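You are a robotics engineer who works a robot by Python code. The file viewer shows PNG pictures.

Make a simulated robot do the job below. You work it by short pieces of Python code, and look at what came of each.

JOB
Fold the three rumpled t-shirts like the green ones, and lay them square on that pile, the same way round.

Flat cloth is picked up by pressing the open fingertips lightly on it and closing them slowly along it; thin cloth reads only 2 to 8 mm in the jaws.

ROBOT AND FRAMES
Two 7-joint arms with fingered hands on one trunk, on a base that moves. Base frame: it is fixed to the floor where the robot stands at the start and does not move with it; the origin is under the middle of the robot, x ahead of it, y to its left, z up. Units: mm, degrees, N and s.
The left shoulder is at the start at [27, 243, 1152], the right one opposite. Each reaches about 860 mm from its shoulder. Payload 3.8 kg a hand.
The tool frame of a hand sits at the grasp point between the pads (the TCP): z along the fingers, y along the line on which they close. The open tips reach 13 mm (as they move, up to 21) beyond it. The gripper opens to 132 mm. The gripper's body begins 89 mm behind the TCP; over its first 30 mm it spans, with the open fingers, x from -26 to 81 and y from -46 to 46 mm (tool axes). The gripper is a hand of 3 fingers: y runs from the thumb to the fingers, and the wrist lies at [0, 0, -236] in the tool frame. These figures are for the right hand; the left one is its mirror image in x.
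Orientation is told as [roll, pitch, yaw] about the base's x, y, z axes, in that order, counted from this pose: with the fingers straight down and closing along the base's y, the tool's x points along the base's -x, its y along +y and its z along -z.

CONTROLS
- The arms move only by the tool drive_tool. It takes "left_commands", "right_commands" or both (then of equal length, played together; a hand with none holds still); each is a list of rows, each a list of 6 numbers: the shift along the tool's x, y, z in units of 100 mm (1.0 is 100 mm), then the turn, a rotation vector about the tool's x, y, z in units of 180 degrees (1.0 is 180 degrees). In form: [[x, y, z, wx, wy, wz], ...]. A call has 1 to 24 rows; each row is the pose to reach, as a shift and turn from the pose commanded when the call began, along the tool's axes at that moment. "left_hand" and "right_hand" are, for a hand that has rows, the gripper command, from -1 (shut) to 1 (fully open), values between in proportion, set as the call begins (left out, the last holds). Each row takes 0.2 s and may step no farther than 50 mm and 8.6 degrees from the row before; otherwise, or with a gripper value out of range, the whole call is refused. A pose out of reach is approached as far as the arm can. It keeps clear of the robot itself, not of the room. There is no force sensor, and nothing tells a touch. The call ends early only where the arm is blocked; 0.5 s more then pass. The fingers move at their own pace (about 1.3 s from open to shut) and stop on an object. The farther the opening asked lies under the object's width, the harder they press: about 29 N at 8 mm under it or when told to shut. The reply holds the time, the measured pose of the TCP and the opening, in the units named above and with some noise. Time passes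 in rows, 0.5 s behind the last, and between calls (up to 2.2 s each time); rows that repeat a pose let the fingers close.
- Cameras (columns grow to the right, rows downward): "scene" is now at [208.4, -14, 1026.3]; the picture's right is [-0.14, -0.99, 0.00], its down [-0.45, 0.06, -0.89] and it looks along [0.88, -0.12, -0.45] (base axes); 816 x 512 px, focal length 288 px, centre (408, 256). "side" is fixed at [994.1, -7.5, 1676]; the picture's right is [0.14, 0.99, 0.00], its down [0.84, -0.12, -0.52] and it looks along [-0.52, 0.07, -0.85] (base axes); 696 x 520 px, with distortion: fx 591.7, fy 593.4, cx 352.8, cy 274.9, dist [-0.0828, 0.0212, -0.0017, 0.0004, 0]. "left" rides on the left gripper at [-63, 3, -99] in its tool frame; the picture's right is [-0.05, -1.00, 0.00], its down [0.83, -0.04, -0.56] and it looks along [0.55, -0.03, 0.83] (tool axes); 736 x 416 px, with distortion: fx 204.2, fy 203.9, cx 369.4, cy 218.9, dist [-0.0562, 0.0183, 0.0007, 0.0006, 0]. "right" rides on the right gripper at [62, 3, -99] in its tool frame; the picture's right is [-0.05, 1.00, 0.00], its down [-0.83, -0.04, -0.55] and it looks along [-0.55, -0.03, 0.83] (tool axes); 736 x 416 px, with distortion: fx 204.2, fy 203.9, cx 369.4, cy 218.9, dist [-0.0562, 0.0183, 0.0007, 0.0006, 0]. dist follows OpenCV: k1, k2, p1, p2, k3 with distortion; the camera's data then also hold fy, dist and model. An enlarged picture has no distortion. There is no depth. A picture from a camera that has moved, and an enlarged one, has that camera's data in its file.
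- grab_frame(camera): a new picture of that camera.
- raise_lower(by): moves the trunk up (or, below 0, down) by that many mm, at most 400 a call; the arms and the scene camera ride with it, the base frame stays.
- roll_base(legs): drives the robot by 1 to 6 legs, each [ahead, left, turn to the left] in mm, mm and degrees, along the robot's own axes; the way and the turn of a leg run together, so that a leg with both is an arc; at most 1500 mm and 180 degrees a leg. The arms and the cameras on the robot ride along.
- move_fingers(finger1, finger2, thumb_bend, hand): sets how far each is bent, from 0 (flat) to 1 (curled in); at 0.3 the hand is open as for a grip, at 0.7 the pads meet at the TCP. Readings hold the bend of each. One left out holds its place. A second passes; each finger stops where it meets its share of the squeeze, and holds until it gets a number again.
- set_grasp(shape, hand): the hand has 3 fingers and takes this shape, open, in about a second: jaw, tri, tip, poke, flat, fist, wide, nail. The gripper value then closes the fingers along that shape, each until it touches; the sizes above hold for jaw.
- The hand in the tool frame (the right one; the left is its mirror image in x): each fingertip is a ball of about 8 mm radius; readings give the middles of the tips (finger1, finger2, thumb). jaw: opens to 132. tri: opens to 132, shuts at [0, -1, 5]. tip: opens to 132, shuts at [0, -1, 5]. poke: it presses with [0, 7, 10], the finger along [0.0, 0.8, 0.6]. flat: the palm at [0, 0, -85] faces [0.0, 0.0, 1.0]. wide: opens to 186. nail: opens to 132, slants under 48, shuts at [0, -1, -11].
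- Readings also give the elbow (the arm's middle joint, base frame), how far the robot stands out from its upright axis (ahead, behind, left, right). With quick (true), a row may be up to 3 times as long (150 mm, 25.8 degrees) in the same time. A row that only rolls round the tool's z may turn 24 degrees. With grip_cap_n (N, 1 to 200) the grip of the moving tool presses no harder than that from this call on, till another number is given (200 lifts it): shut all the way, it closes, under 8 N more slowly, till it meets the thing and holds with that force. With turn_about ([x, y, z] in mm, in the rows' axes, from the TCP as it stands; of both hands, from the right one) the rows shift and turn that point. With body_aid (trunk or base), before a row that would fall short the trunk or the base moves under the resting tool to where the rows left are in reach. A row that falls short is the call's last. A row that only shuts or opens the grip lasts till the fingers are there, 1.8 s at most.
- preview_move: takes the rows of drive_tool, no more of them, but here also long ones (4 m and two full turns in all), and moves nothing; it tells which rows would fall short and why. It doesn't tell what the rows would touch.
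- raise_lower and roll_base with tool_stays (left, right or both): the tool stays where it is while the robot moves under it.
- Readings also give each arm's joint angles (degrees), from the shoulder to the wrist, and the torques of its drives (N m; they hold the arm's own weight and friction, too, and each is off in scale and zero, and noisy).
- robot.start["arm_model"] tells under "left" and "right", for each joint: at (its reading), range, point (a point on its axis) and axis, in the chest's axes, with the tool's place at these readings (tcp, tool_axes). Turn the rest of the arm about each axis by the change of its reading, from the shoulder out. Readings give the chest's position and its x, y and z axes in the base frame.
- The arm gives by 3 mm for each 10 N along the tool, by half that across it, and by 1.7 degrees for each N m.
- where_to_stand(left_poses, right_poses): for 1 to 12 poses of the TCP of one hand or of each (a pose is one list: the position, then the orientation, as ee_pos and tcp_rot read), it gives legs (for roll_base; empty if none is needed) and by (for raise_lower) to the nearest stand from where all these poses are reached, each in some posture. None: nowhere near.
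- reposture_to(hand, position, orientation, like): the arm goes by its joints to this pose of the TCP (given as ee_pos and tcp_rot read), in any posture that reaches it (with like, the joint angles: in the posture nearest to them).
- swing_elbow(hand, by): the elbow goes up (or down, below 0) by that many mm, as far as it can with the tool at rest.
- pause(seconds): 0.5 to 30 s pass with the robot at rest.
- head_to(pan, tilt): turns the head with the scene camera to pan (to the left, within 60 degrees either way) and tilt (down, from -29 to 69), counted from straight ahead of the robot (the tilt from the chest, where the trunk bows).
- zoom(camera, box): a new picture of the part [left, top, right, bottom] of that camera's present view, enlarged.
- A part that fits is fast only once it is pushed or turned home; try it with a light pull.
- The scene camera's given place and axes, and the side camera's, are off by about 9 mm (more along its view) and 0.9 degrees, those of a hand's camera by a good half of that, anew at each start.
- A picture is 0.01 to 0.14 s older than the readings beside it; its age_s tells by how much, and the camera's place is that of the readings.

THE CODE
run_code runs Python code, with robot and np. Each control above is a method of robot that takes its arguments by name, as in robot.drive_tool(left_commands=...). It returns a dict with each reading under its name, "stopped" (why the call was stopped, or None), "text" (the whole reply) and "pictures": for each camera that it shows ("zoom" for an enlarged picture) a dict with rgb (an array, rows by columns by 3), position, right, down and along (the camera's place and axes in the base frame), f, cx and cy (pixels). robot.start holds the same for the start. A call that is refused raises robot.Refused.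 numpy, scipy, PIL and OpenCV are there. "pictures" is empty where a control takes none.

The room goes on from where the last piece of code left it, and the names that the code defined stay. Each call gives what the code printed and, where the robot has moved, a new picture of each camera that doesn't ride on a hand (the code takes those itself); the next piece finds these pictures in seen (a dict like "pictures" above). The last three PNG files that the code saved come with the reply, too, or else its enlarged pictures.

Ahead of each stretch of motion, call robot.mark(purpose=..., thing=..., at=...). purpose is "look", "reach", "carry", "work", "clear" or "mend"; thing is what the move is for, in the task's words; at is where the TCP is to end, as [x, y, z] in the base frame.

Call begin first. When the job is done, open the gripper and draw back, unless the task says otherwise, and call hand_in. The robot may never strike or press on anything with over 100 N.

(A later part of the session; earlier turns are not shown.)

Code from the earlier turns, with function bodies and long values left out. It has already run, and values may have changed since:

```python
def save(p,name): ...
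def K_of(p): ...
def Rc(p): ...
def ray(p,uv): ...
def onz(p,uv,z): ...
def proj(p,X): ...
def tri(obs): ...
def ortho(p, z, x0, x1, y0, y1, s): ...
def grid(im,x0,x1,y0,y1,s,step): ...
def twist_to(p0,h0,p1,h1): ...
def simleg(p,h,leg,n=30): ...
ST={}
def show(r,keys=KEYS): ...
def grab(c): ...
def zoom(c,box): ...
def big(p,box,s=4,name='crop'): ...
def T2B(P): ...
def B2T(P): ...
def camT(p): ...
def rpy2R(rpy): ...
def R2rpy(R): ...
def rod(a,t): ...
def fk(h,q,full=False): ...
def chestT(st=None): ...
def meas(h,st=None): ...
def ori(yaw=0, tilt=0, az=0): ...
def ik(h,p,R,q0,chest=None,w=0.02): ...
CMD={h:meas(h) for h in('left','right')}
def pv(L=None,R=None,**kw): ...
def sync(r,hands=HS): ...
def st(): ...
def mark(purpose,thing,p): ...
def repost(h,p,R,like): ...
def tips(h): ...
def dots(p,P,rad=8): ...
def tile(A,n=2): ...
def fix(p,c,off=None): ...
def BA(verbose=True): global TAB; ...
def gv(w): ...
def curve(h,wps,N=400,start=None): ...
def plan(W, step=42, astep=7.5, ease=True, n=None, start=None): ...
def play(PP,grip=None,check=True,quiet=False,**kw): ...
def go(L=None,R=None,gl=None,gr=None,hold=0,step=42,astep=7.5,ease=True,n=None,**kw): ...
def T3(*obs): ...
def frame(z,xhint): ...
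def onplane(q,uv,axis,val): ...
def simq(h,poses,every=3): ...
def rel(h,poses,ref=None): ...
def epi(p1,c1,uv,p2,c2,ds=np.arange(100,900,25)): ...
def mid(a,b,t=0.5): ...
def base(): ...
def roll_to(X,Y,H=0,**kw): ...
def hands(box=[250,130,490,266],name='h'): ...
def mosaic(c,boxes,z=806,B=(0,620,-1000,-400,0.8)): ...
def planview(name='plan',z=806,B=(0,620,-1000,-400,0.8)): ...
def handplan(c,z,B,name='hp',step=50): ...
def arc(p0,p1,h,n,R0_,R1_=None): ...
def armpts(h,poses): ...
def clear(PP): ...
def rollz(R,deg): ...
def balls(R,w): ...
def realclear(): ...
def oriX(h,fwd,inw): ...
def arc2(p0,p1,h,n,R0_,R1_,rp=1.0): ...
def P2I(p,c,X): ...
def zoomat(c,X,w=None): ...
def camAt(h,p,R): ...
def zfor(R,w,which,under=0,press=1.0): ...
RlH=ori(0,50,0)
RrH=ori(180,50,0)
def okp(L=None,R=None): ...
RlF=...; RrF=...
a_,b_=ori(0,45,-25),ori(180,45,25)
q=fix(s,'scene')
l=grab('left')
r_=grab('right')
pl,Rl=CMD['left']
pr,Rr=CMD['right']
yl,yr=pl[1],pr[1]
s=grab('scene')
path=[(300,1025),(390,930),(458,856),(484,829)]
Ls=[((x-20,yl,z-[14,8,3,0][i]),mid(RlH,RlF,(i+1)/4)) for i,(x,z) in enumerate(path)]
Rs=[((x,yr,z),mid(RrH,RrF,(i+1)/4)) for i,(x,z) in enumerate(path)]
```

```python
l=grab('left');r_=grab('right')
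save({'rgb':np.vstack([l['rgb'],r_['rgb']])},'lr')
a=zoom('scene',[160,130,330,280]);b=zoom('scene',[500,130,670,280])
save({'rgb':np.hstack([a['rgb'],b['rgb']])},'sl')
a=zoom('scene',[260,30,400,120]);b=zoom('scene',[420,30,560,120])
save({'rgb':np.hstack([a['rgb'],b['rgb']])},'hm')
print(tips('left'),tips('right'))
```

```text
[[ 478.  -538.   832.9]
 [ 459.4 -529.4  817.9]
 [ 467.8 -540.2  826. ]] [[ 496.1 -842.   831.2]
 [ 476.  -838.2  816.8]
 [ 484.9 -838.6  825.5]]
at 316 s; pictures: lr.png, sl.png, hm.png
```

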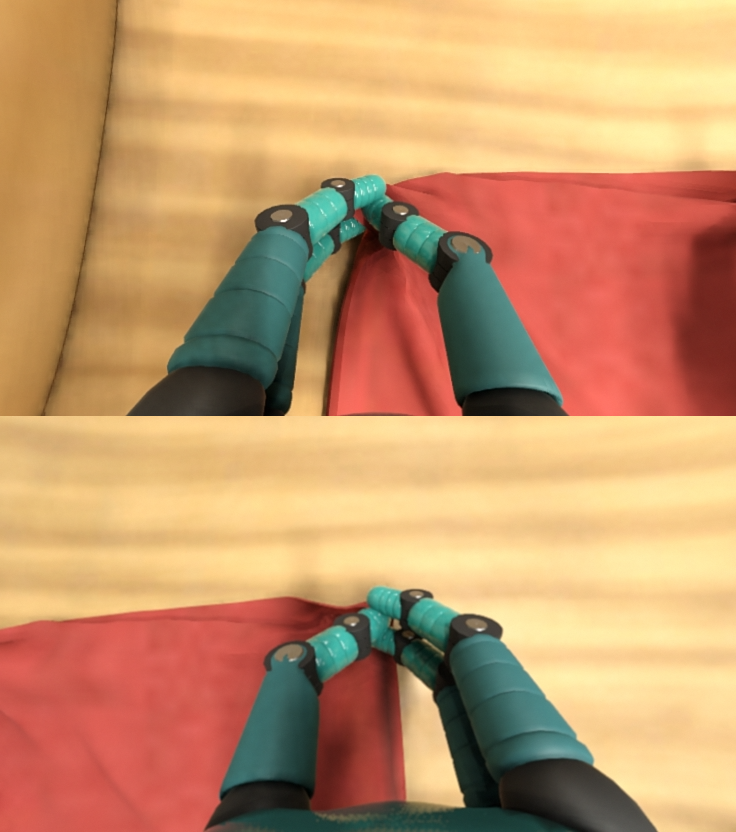

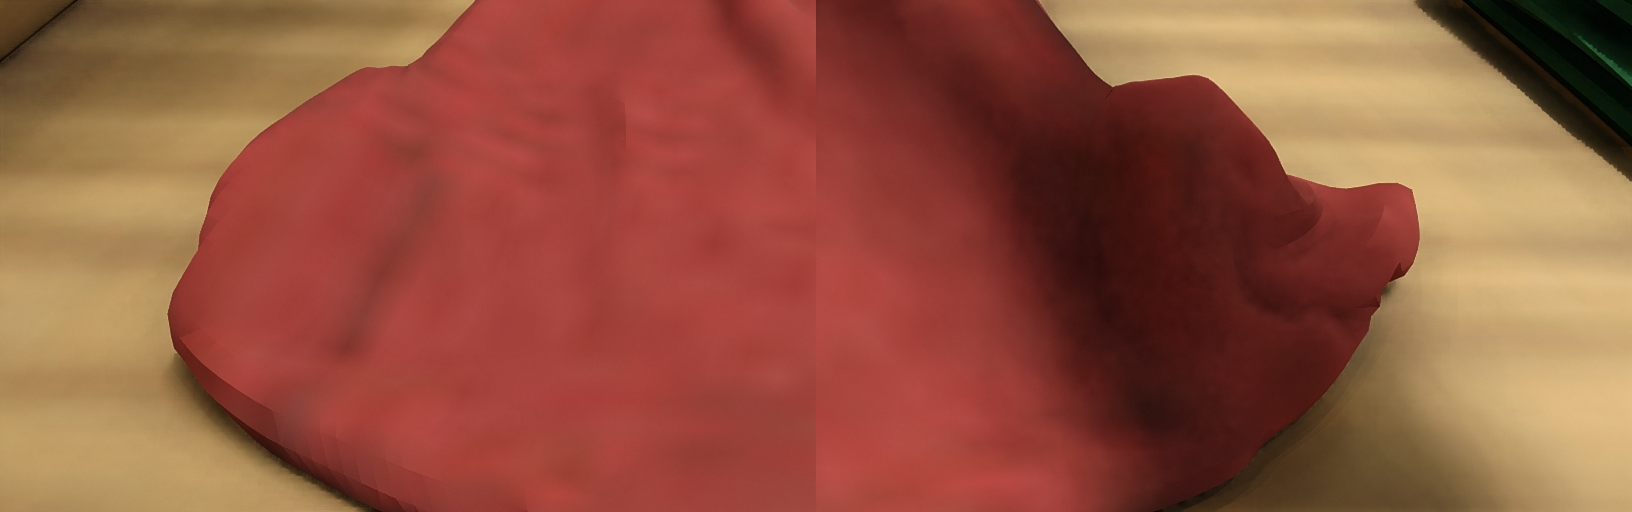

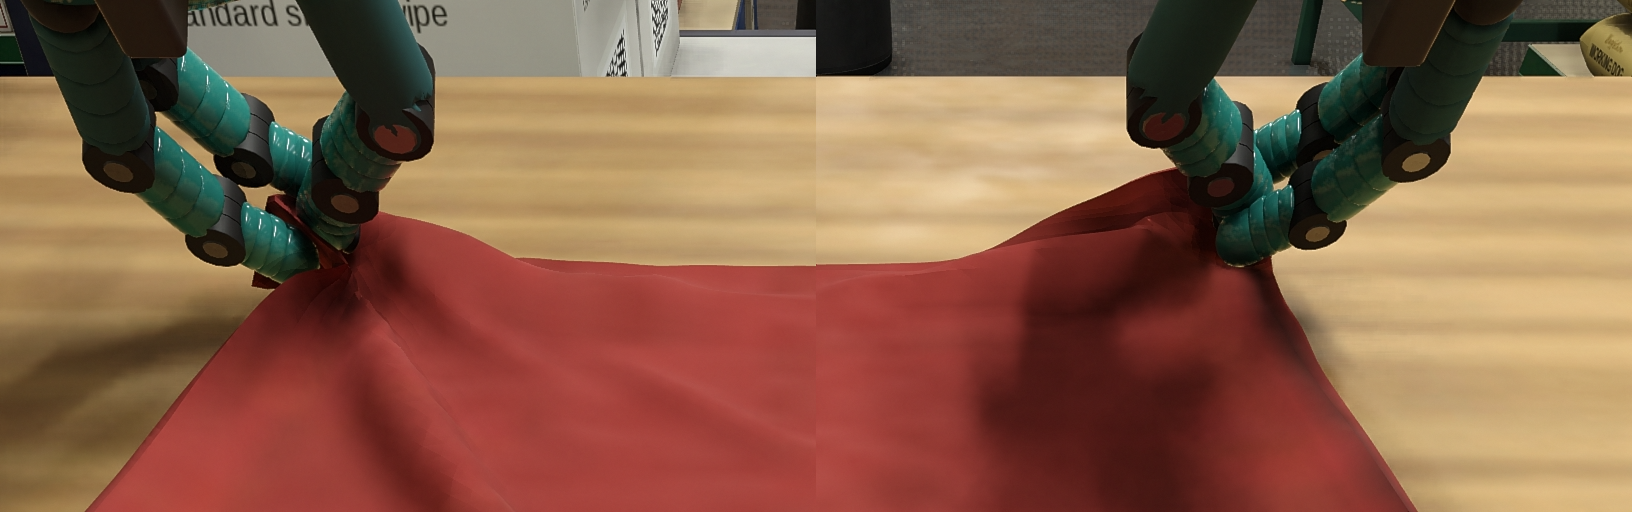

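```python
pl,Rl=CMD['left']
mark('clear','red t-shirt',(455,-535,885))
go(L=[(pl+[5,4,0],Rl)],gl=40,n=1,hold=2,quiet=True)
go(L=[(pl+[0,4,25],Rl),(pl+[-20,0,60],Rl)],step=25)
l=grab('left');save(l,'l')
planview(B=(-20,560,-1000,-400,0.8))
```

```text
left [ 445.1 -536.2  889.9] err [1.1 1.8 0.9] z [ 0.6  0.  -0.8] w 39.6 q [  86.   42.  -72.   70. -128.   58.  -33.]
right [ 483.  -841.5  827.3] err [-1.   0.5 -1.7] z [ 0.6  0.  -0.8] w 0.0 q [  92.   30.  -95.   45. -109.   39.  -38.]
t 318.5 base [-270.2 -690.6] 0.0 chest [-274.4 -691.8 1164.3] stopped None
at 319 s; pictures: scene, side, l.png, plan.png
```

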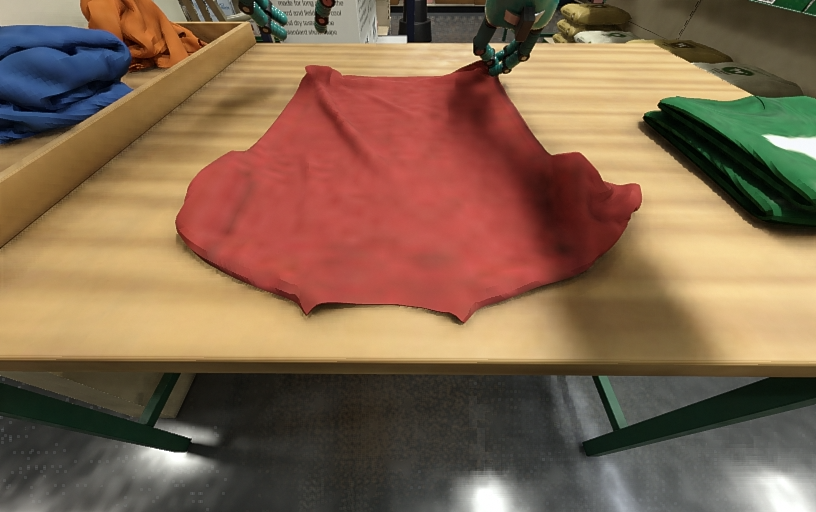

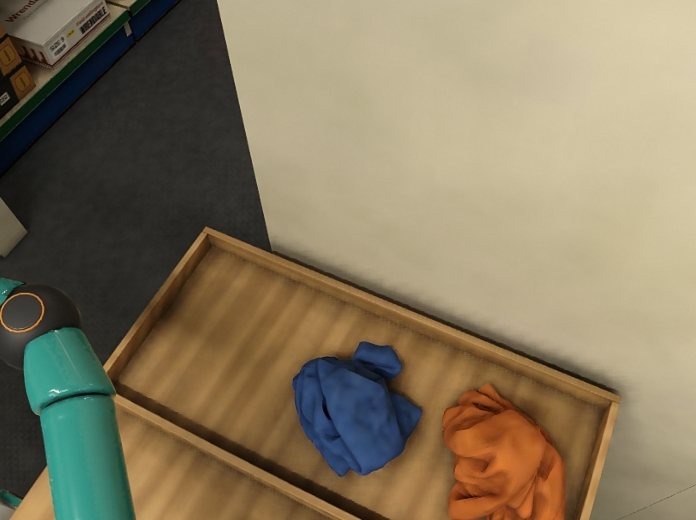

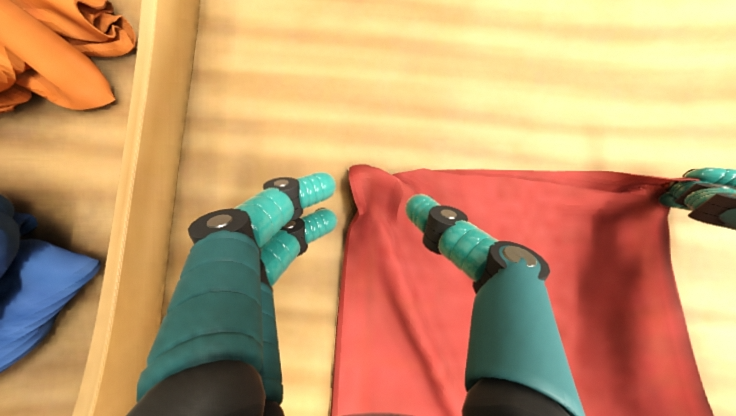

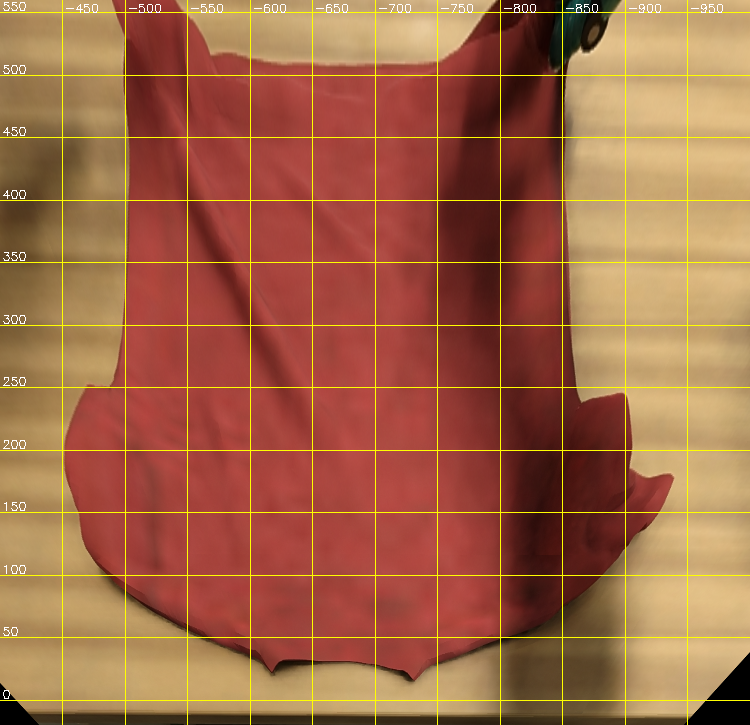

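```python
for tl,az in((0,0),(8,-90),(15,-90),(15,-45),(15,180),(15,-135)):
    R=ori(0,tl,az)
    PP=plan({'left':[((330,-640,930),mid(CMD['left'][1],R,.5)),((145,-890,895),R),((140,-905,816),R)]})
    PP['right']=[CMD['right']]*len(PP['left'])
    print(tl,az,clear(PP),okp(L=PP['left']))
```

```text
arm axis distance [292, 269, 244, 218, 190, 160, 133, 111, 89, 72, 58, 57, 38, 36, 49]
0 0 None False
arm axis distance [292, 269, 245, 222, 198, 169, 142, 120, 99, 82, 66, 66, 63, 64, 72]
8 -90 None True
arm axis distance [292, 269, 245, 222, 200, 176, 150, 127, 108, 90, 74, 73, 84, 88, 92]
15 -90 None True
arm axis distance [292, 269, 245, 222, 200, 173, 149, 130, 109, 91, 78, 70, 89, 96, 102]
15 -45 None True
arm axis distance [292, 269, 243, 217, 190, 158, 128, 101, 82, 62, 56, 37, 15, 15, 32]
15 180 None False
arm axis distance [292, 269, 245, 222, 198, 170, 141, 116, 97, 76, 66, 67, 53, 54, 59]
15 -135 None False
at 319 s; pictures: scene, side
```

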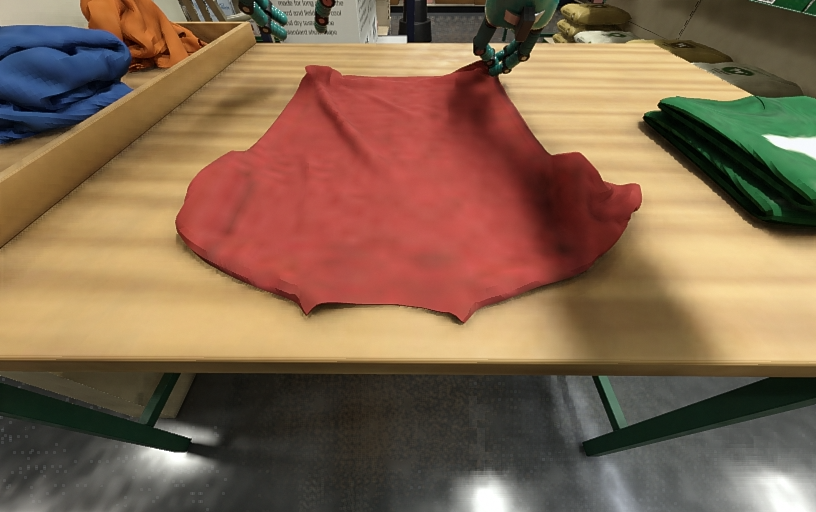

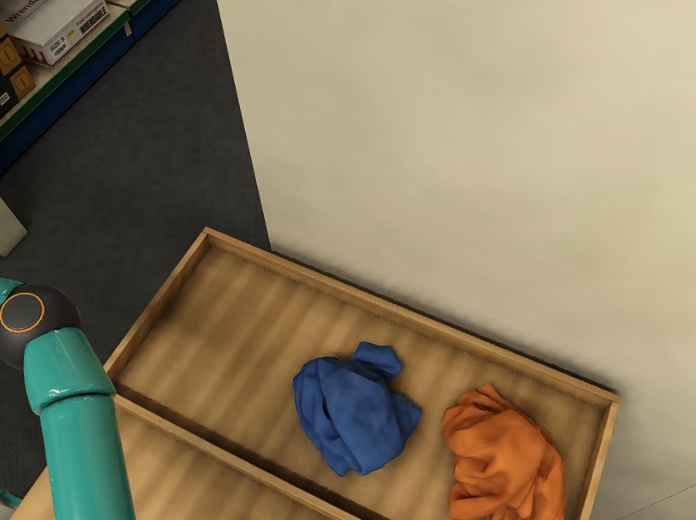

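```python
print(B2T(ST['right_elbow']),B2T(ST['left_elbow']))
for yw,tl in((-45,25),(-45,35),(-45,45),(-30,35),(-60,35),(-60,45)):
    R=ori(yw,tl,yw)
    z=zfor(R,40,'all')
    PP=plan({'left':[((300,-640,915),mid(CMD['left'][1],R,.5)),((135,-850,880),R),((142,-897,z),R)]})
    PP['right']=[CMD['right']]*len(PP['left'])
    print(yw,tl,round(z),okp(L=PP['left']));clear(PP)
    simq('left',PP['left'],every=30)
```

```text
[  87.  -967.5 1124.5] [  70.7 -347.8 1122.7]
-45 25 817 True
arm axis distance [294, 274, 249, 223, 199, 180, 165, 150, 135, 121, 110, 106, 131, 146]
l 0 [  85.   43.  -72.   74. -128.   59.  -33.] 0
l 13 [  89.    8.  -82.   84. -126.   67.  -34.] 0
-45 35 818 True
arm axis distance [294, 274, 252, 228, 207, 190, 177, 164, 151, 137, 125, 118, 136, 149]
l 0 [  85.   43.  -72.   75. -128.   59.  -32.] 0
l 13 [  86.   11.  -84.   92. -141.   64.  -25.] 0
-45 45 820 True
arm axis distance [294, 274, 255, 233, 215, 201, 189, 178, 167, 155, 143, 134, 148, 159]
l 0 [  85.   44.  -72.   75. -129.   58.  -32.] 0
l 13 [  82.   14.  -87.   98. -157.   61.  -17.] 0
-30 35 818 True
arm axis distance [294, 274, 251, 228, 206, 190, 176, 163, 151, 137, 125, 118, 137, 149]
l 0 [  85.   43.  -72.   75. -129.   59.  -31.] 0
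l 13 [  88.    6.  -85.   90. -143.   73.   -9.] 0
-60 35 818 True
arm axis distance [294, 274, 252, 229, 208, 191, 177, 164, 152, 138, 125, 118, 136, 149]
l 0 [  85.   44.  -72.   75. -128.   58.  -33.] 0
l 13 [  85.   15.  -83.   92. -133.   54.  -45.] 0
-60 45 820 True
arm axis distance [294, 274, 255, 235, 217, 203, 191, 179, 168, 156, 143, 133, 147, 157]
l 0 [  85.   44.  -72.   76. -128.   58.  -33.] 0
l 13 [  79.   19.  -83.   97. -148.   49.  -38.] 0
at 319 s; pictures: scene, side
```

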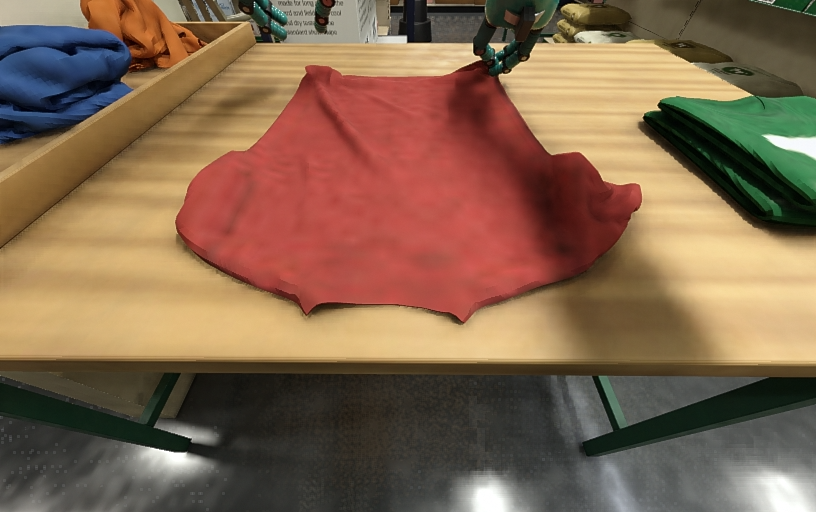

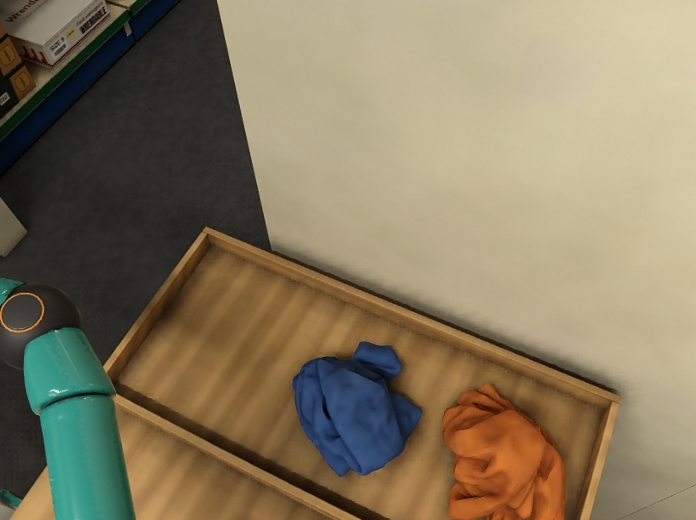

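```python
for ro in(-22,0,22):
    R=rollz(ori(-45,35,-45),ro);print(ro,balls(R,40).round(1).tolist(),balls(R,0)[:,2].round(1))
Rsl=rollz(ori(-45,35,-45),18)
if balls(Rsl,40)[2,2]>balls(Rsl,40)[:2,2].min()+3: Rsl=rollz(ori(-45,35,-45),-18)
print(balls(Rsl,40).round(1))
W=[((300,-640,905),mid(CMD['left'][1],Rsl,.5)),((165,-800,875),Rsl),((128,-868,858),Rsl)]
PP=plan({'left':W});PP['right']=[CMD['right']]*len(PP['left']);clear(PP)
mark('reach','right sleeve of the red t-shirt',(140,-897,818))
go(L=W,gl=42)
print(realclear())
l=grab('left');save(l,'l')
handplan('left',808,(20,300,-1020,-740,0.5),'hp',25)
```

```text
-22 [[4.7, 25.7, -16.5], [23.9, 19.1, -3.7], [-11.1, -26.9, 3.0]] [-12.2   0.6  -1.3]
0 [[14.9, 24.7, -11.0], [28.8, 10.8, 2.8], [-18.9, -22.1, -3.3]] [-11.    2.8  -3.3]
22 [[23.2, 19.9, -4.5], [29.7, 0.6, 8.3], [-23.7, -14.3, -9.5]] [-8.8  4.  -5.2]
[[ 21.9  21.   -5.7]
 [ 29.9   2.6   7.4]
 [-23.1 -15.9  -8.4]]
arm axis distance [294, 274, 249, 224, 203, 187, 173, 161, 149, 140, 135, 133, 135]
left [ 126.6 -867.1  858.3] err [-1.4  0.9  0.3] z [ 0.4 -0.4 -0.8] w 41.4 q [  90.   17.  -84.  104. -138.   68.  -38.]
right [ 483.1 -841.3  827.5] err [-0.9  0.7 -1.5] z [ 0.6  0.  -0.8] w 0.0 q [  92.   30.  -95.   45. -109.   39.  -38.]
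t 321.6 base [-270.2 -690.6] 0.0 chest [-274.4 -691.8 1164.4] stopped None
191.1708242190757
at 322 s; pictures: scene, side, l.png, hp.png
```

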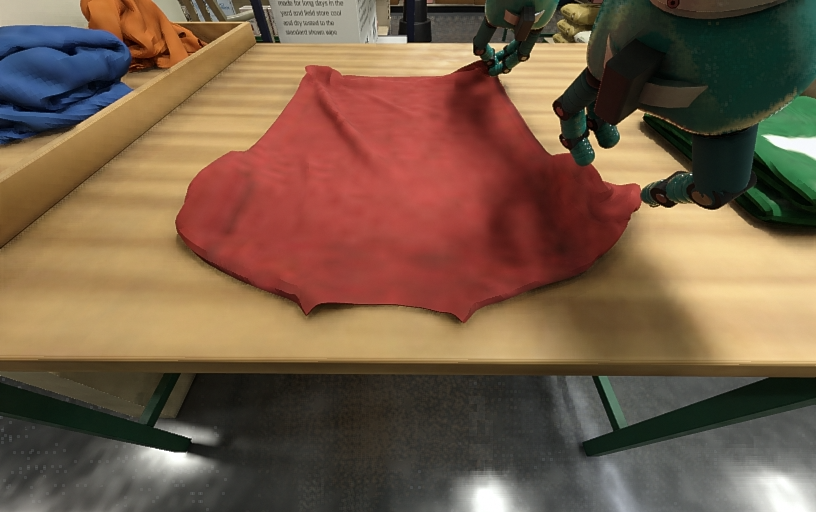

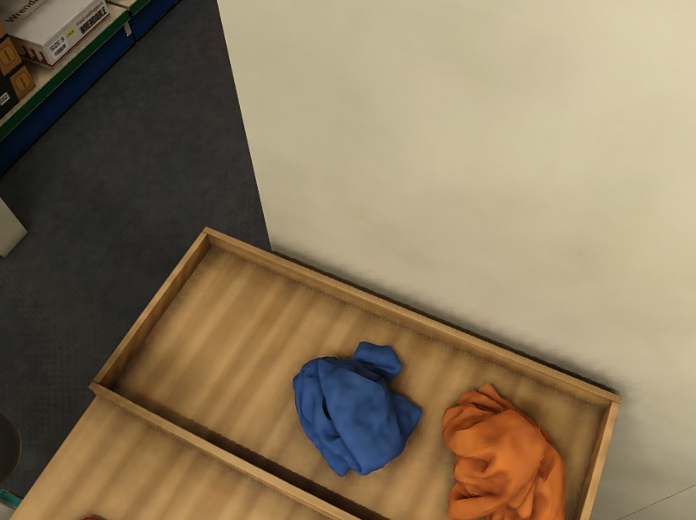

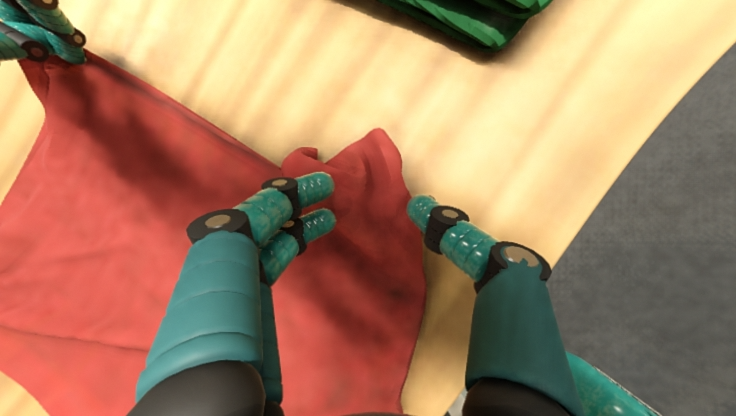

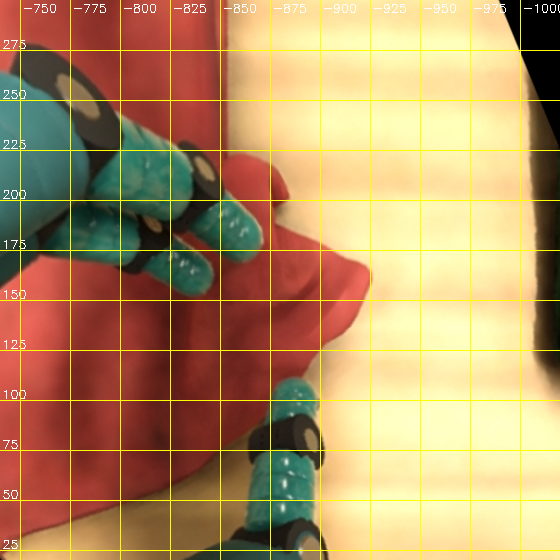

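```python
go(L=[((129,-893,835),Rsl),((130,-895,816),Rsl)],step=22,quiet=True)
go(L=[((139,-888,817.5),Rsl)],gl=0,n=3,hold=3,grip_cap_n=7)
print(tips('left'))
a=zoom('left',[250,130,490,266]);b=zoomat('scene',(139,-888,815),200)
save(a,'a');save(b,'b')
```

```text
left [ 139.  -886.6  819.2] err [-0.   1.4  1.7] z [ 0.4 -0.4 -0.8] w 0.0 q [  88.   13.  -86.   95. -141.   64.  -40.]
right [ 484.  -839.6  829.1] err [0.  2.4 0.1] z [ 0.6  0.  -0.8] w 0.0 q [  92.   30.  -95.   45. -109.   39.  -38.]
t 324.5 base [-270.2 -690.6] 0.0 chest [-272.5 -691.4 1162.9] stopped None
[[ 151.1 -895.8  823.3]
 [ 146.7 -874.6  809.3]
 [ 134.5 -892.9  813.7]]
at 325 s; pictures: scene, side, a.png, b.png
```

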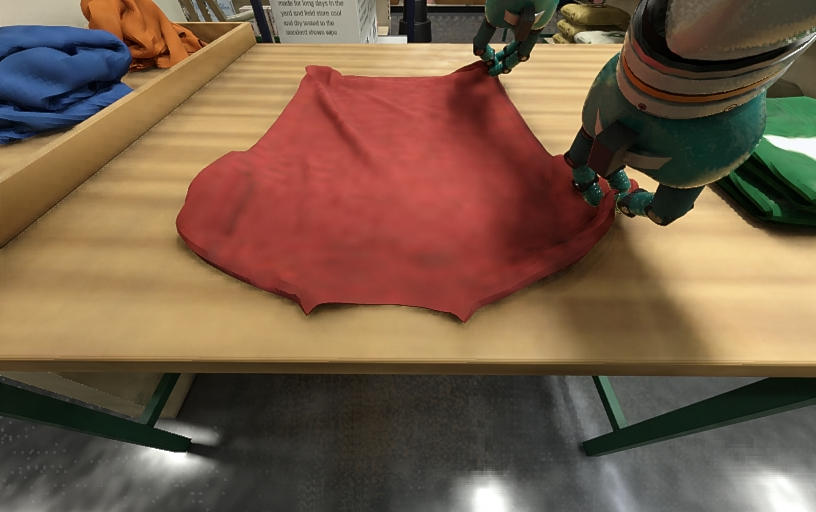

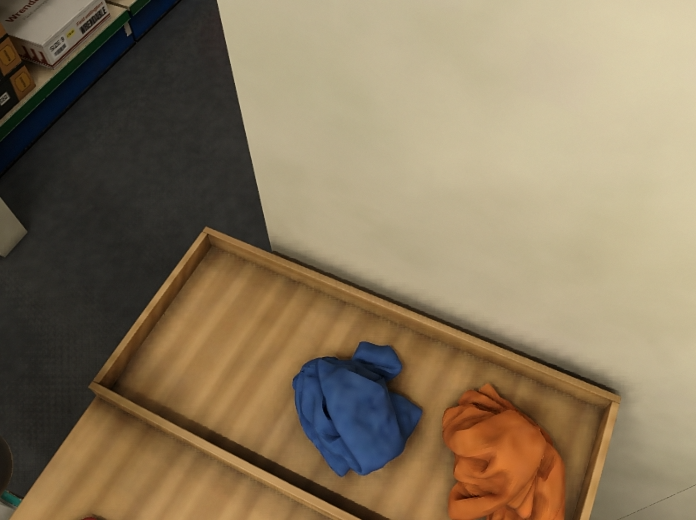

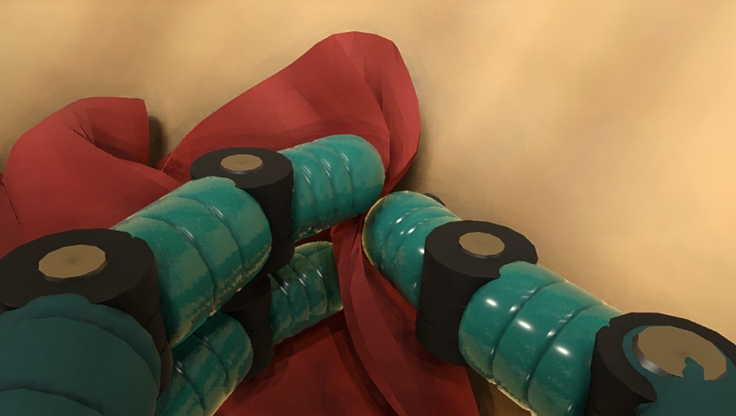

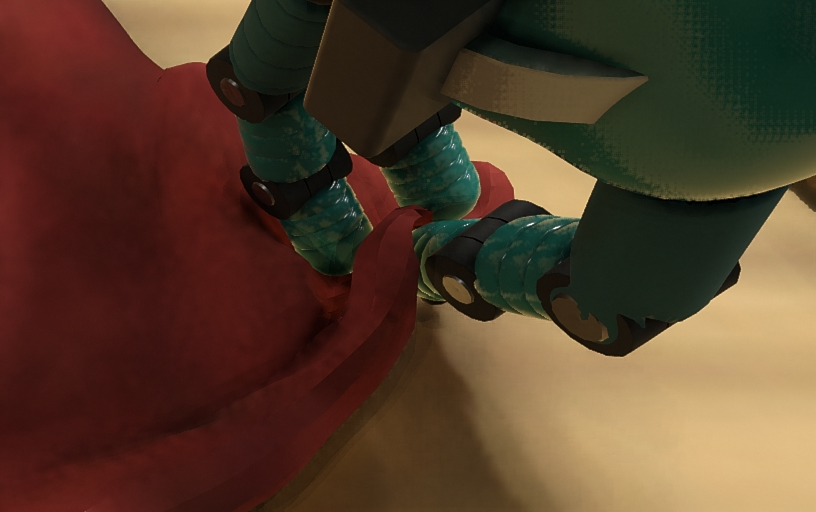

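```python
Rsl2=rollz(ori(-20,25,-20),12)
pl=CMD['left'][0];pr=CMD['right'][0]
Lp=arc(pl,(137,-668,838),62,12,Rsl,Rsl2);Rp=arc(pr,(484,-716,833),34,12,RrF)
clear({'left':Lp,'right':Rp})
mark('work','red t-shirt',(137,-668,838))
play({'left':Lp,'right':Rp},{'left':0,'right':0},grip_cap_n=12)
planview(B=(-20,560,-1000,-400,0.8))
l=grab('left');r_=grab('right')
save({'rgb':np.vstack([l['rgb'],r_['rgb']])},'lr')
```

```text
arm axis distance [152, 143, 137, 133, 131, 133, 136, 140, 143, 144, 143, 141]
Traceback (most recent call last):
  File "code120", line 6, in <module>
    play({'left':Lp,'right':Rp},{'left':0,'right':0},grip_cap_n=12)
    ~~~~^^^^^^^^^^^^^^^^^^^^^^^^^^^^^^^^^^^^^^^^^^^^^^^^^^^^^^^^^^^
  File "code18", line 30, in play
    if 'fall short' in t: raise RuntimeError(t)
                          ^^^^^^^^^^^^^^^^^^^^^
RuntimeError: right hand would fall short: row 12 (row 12: the arm is stretched; short by 5.0 mm and 0.0 degrees; the last pose is in reach with the trunk moved by -100.0 mm; with body_aid the robot looks for a place from which the rows are in reach)
left fingertips at the last pose, as now bent (base frame): [[992.0, -425.0, 838.0], [970.0, -430.0, 828.0], [987.0, -441.0, 833.0]]
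right fingertips at the last pose, as now bent (base frame): [[1223.0, -162.0, 836.0], [1209.0, -176.0, 822.0], [1214.0, -168.0, 831.0]]
at 325 s; pictures: scene, side
```

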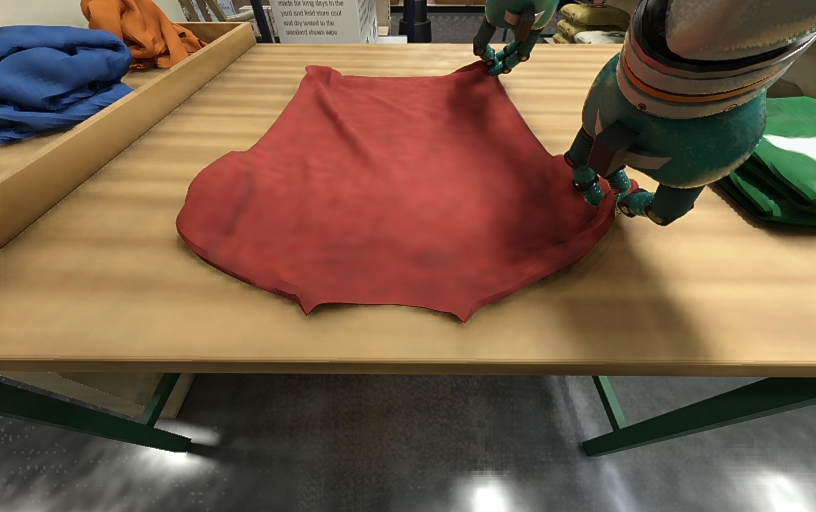

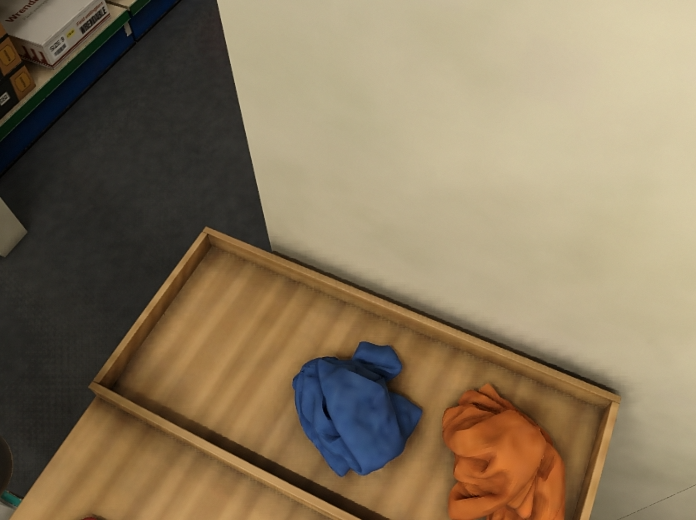

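```python
Rr2=ori(185,43,15)
Rp=arc(pr,(484,-716,833),34,12,RrF,Rr2)
clear({'left':Lp,'right':Rp});print(balls(Rr2,0).round())
play({'left':Lp,'right':Rp},{'left':0,'right':0},grip_cap_n=12)
planview(B=(-20,560,-1000,-400,0.8))
l=grab('left');r_=grab('right')
save({'rgb':np.vstack([l['rgb'],r_['rgb']])},'lr')
```

```text
arm axis distance [152, 144, 138, 136, 138, 143, 148, 155, 163, 170, 175, 178]
[[ 13.  -7.   3.]
 [ -5.  -7. -13.]
 [  1.  10.  -2.]]
left [ 137.4 -666.3  839.1] err [0.4 1.7 1.1] z [ 0.4 -0.1 -0.9] w 0.0 q [  81.   42.  -80.  123. -134.   80.  -20.]
right [ 484.2 -715.5  835. ] err [0.2 0.5 2. ] z [ 0.7  0.2 -0.7] w 0.0 q [  92.   18.  -92.   37. -110.   32.  -39.]
t 327.6 base [-270.2 -690.6] 0.0 chest [-271.9 -690.5 1163.2] stopped None
at 328 s; pictures: scene, side, plan.png, lr.png
```

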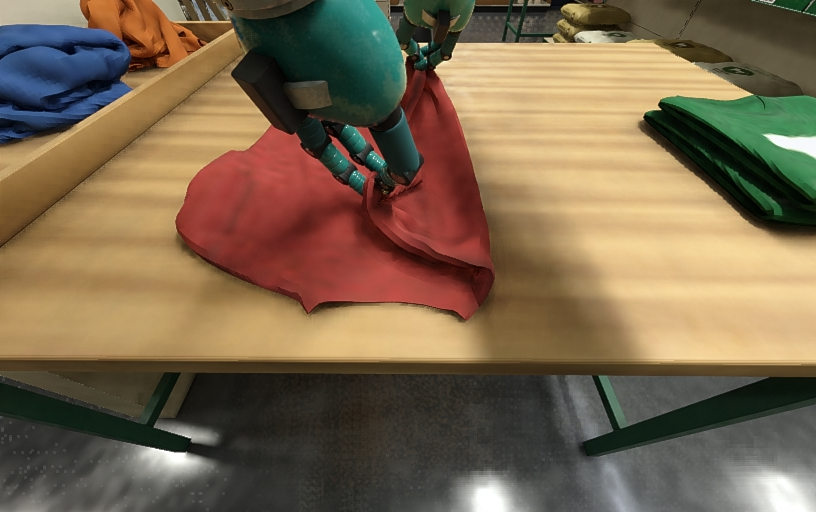

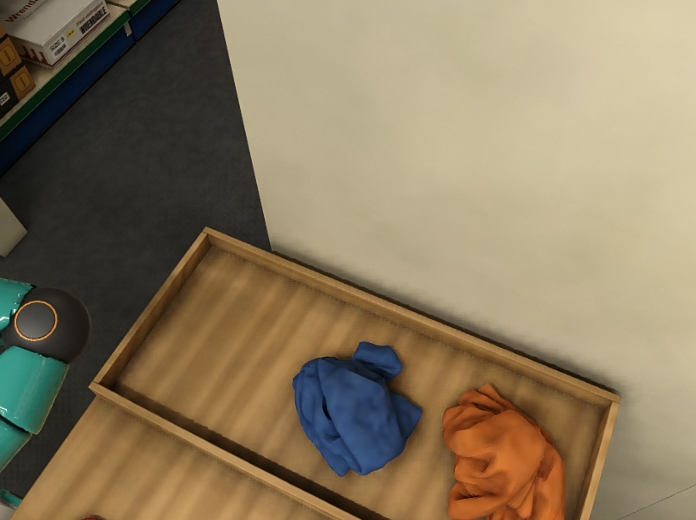

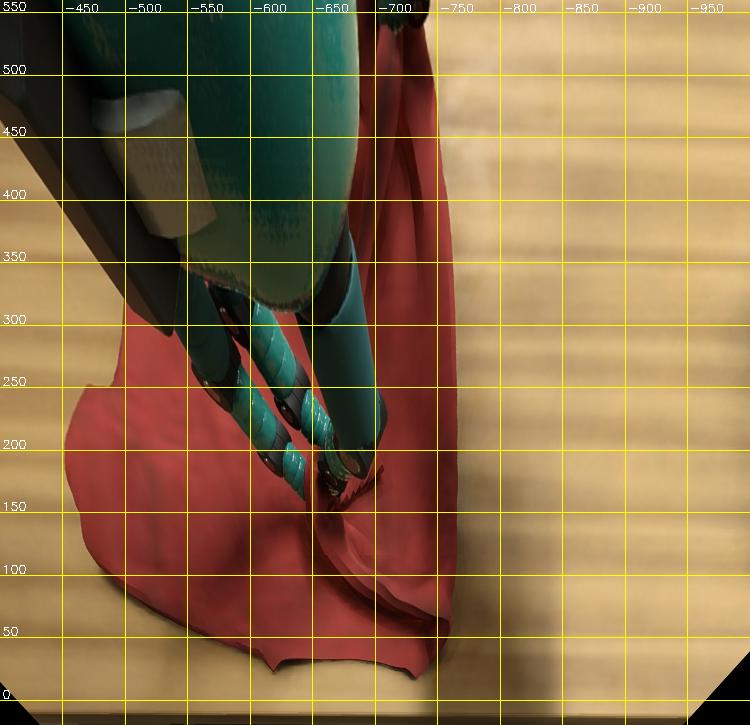

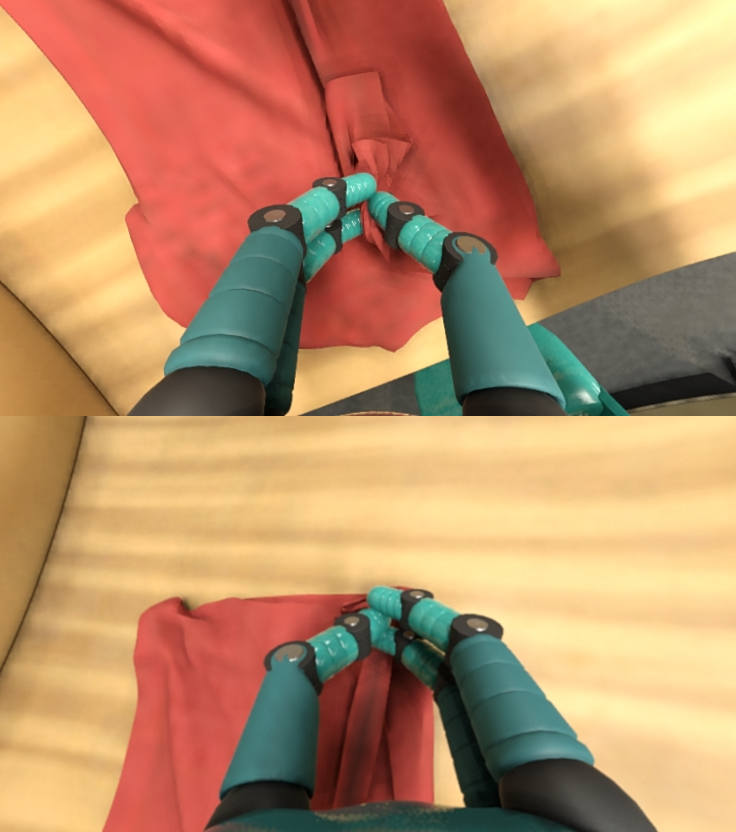

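```python
a=handplan('right',810,(300,560,-830,-480,0.5),None,25)
b=handplan('left',810,(0,460,-830,-480,0.5),None,25)
save({'rgb':a},'a');save({'rgb':b},'b')
z1=zoom('right',[280,140,520,276]);z2=zoom('scene',[365,20,501,105.3]);
save({'rgb':np.vstack([z1['rgb'][:,:736],z2['rgb'][:,:736]])},'z')
```

```text
at 328 s; pictures: a.png, b.png, z.png
```

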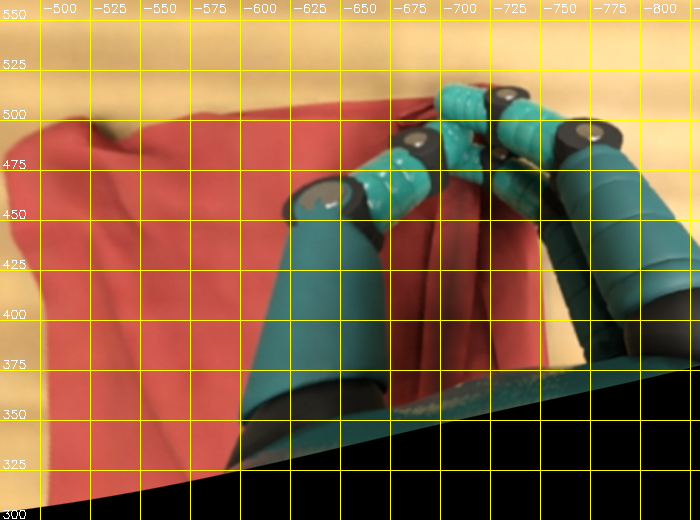

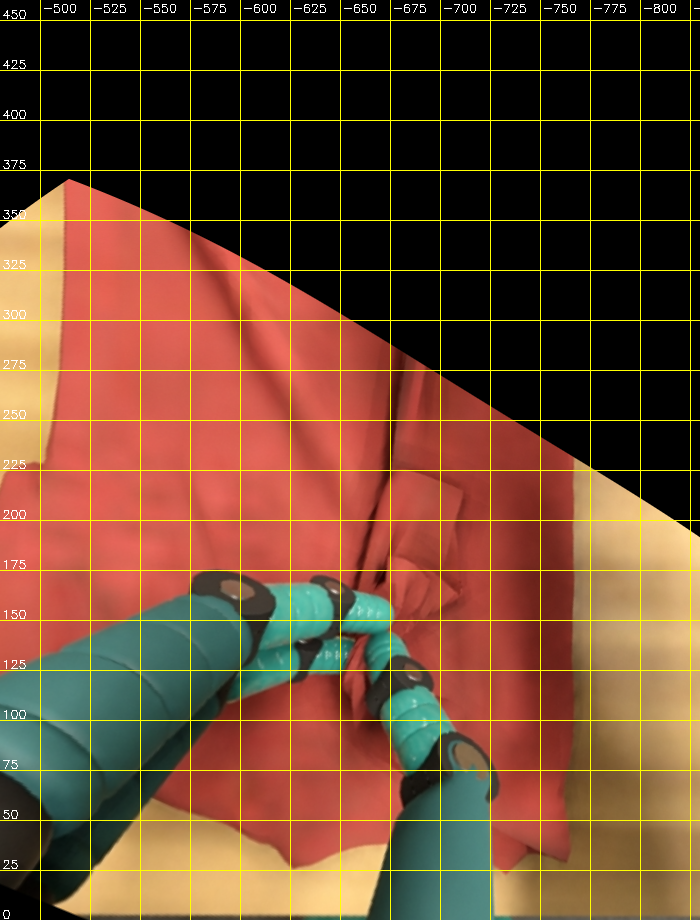

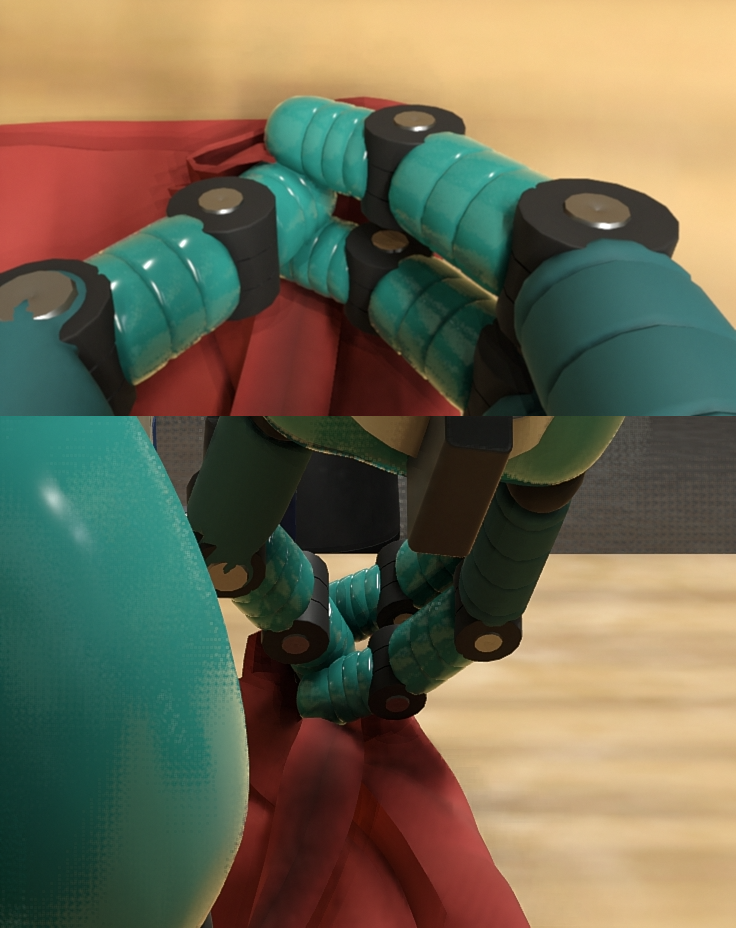

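```python
mark('mend','hem corner of the red t-shirt',(484,-706,834))
go(R=[((484,-748,868),Rr2),((484,-780,890),mid(RrF,Rr2,.5))],step=25)
z2=zoom('scene',[365,0,565,125.5]);save(z2,'z')
a=handplan('right',810,(300,560,-880,-480,0.5),'a',25)
```

```text
left [ 137.6 -666.5  839.1] err [0.6 1.5 1.1] z [ 0.4 -0.1 -0.9] w 0.0 q [  81.   42.  -80.  123. -134.   80.  -20.]
right [ 486.1 -778.7  888.5] err [ 2.1  1.3 -1.5] z [ 0.6  0.1 -0.8] w 0.0 q [  97.   30.  -92.   50. -109.   41.  -37.]
t 329.0 base [-270.2 -690.7] 0.0 chest [-271.8 -690.6 1163.2] stopped None
at 329 s; pictures: scene, side, z.png, a.png
```

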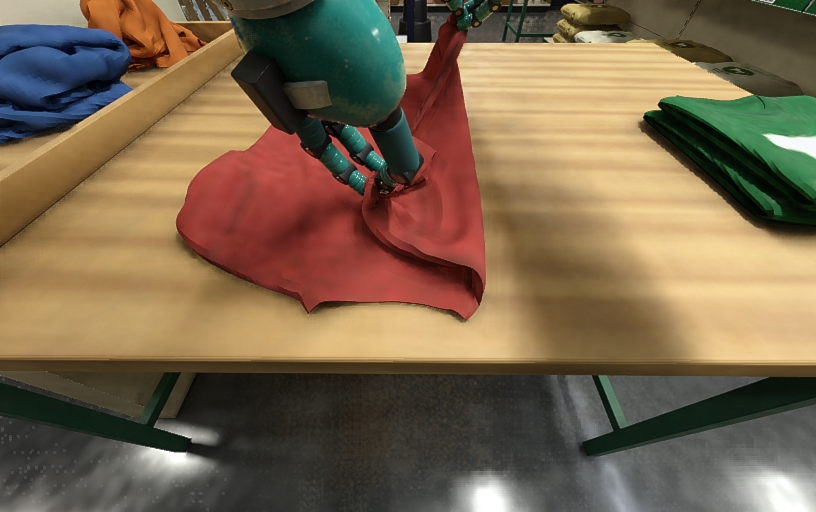

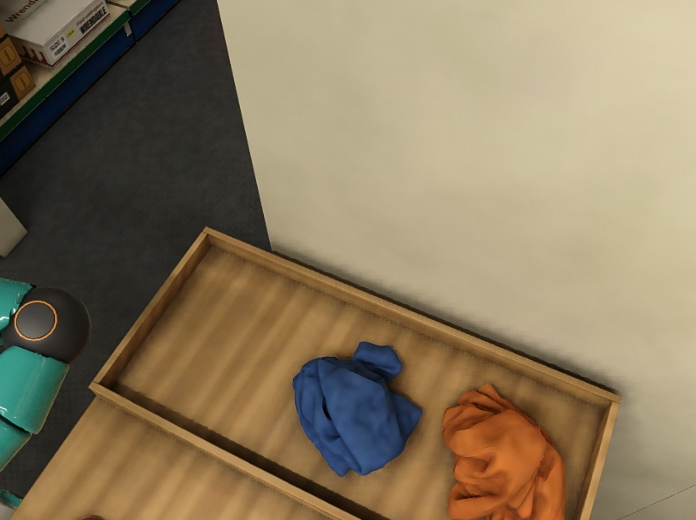

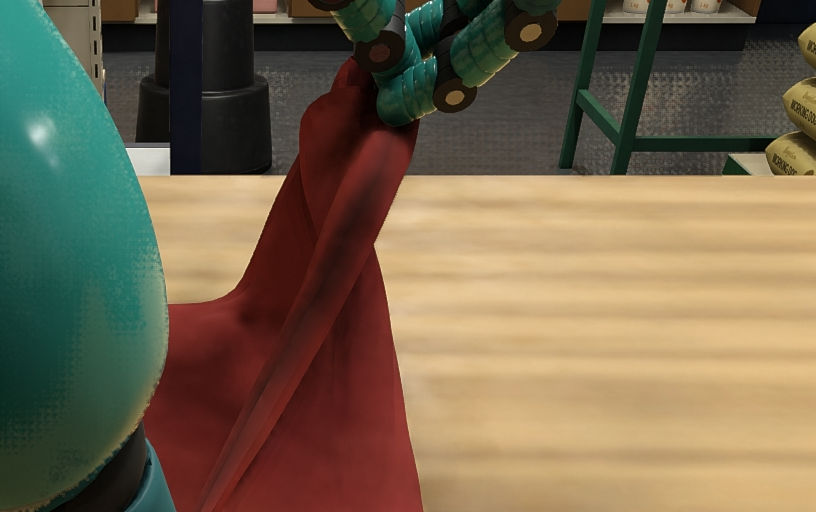

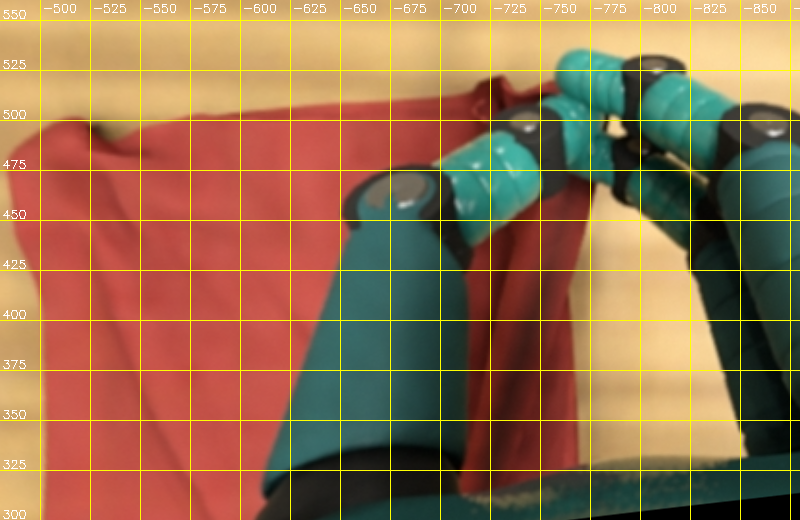

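```python
Rm=mid(RrF,Rr2,.5)
Ls=[((137,-735,890),mid(Rsl2,Rsl,.4)),((137,-806,900),mid(Rsl2,Rsl,.8)),((137,-775,912),mid(Rsl2,Rsl,.6)),((137,-722,882),mid(Rsl2,Rsl,.3)),((137,-672,840),Rsl2)]
Rs=[((484,-792,872),Rm),((484,-803,850),RrF),((484,-775,860),Rm),((484,-750,850),Rr2),((484,-728,832),Rr2)]
PP=plan({'left':Ls,'right':Rs},step=30);clear(PP)
mark('mend','right side of the red t-shirt',(137,-672,840))
play(PP)
planview(B=(-20,560,-1000,-400,0.8))
z2=zoom('scene',[365,0,565,125.5]);save(z2,'z')
a=handplan('right',810,(300,560,-880,-480,0.5),'a',25)
```

```text
arm axis distance [230, 208, 188, 165, 144, 122, 128, 141, 157, 169, 178, 182]
left [ 136.8 -669.3  841.3] err [-0.2  2.7  1.3] z [ 0.4 -0.1 -0.9] w 0.0 q [  82.   41.  -80.  123. -134.   81.  -19.]
right [ 485.3 -727.2  832.8] err [1.3 0.8 0.8] z [ 0.7  0.2 -0.7] w 0.0 q [  92.   21.  -92.   40. -110.   32.  -39.]
t 332.3 base [-270.2 -690.7] 0.0 chest [-271.6 -690.6 1162.9] stopped None
at 332 s; pictures: scene, side, plan.png, z.png, a.png
```

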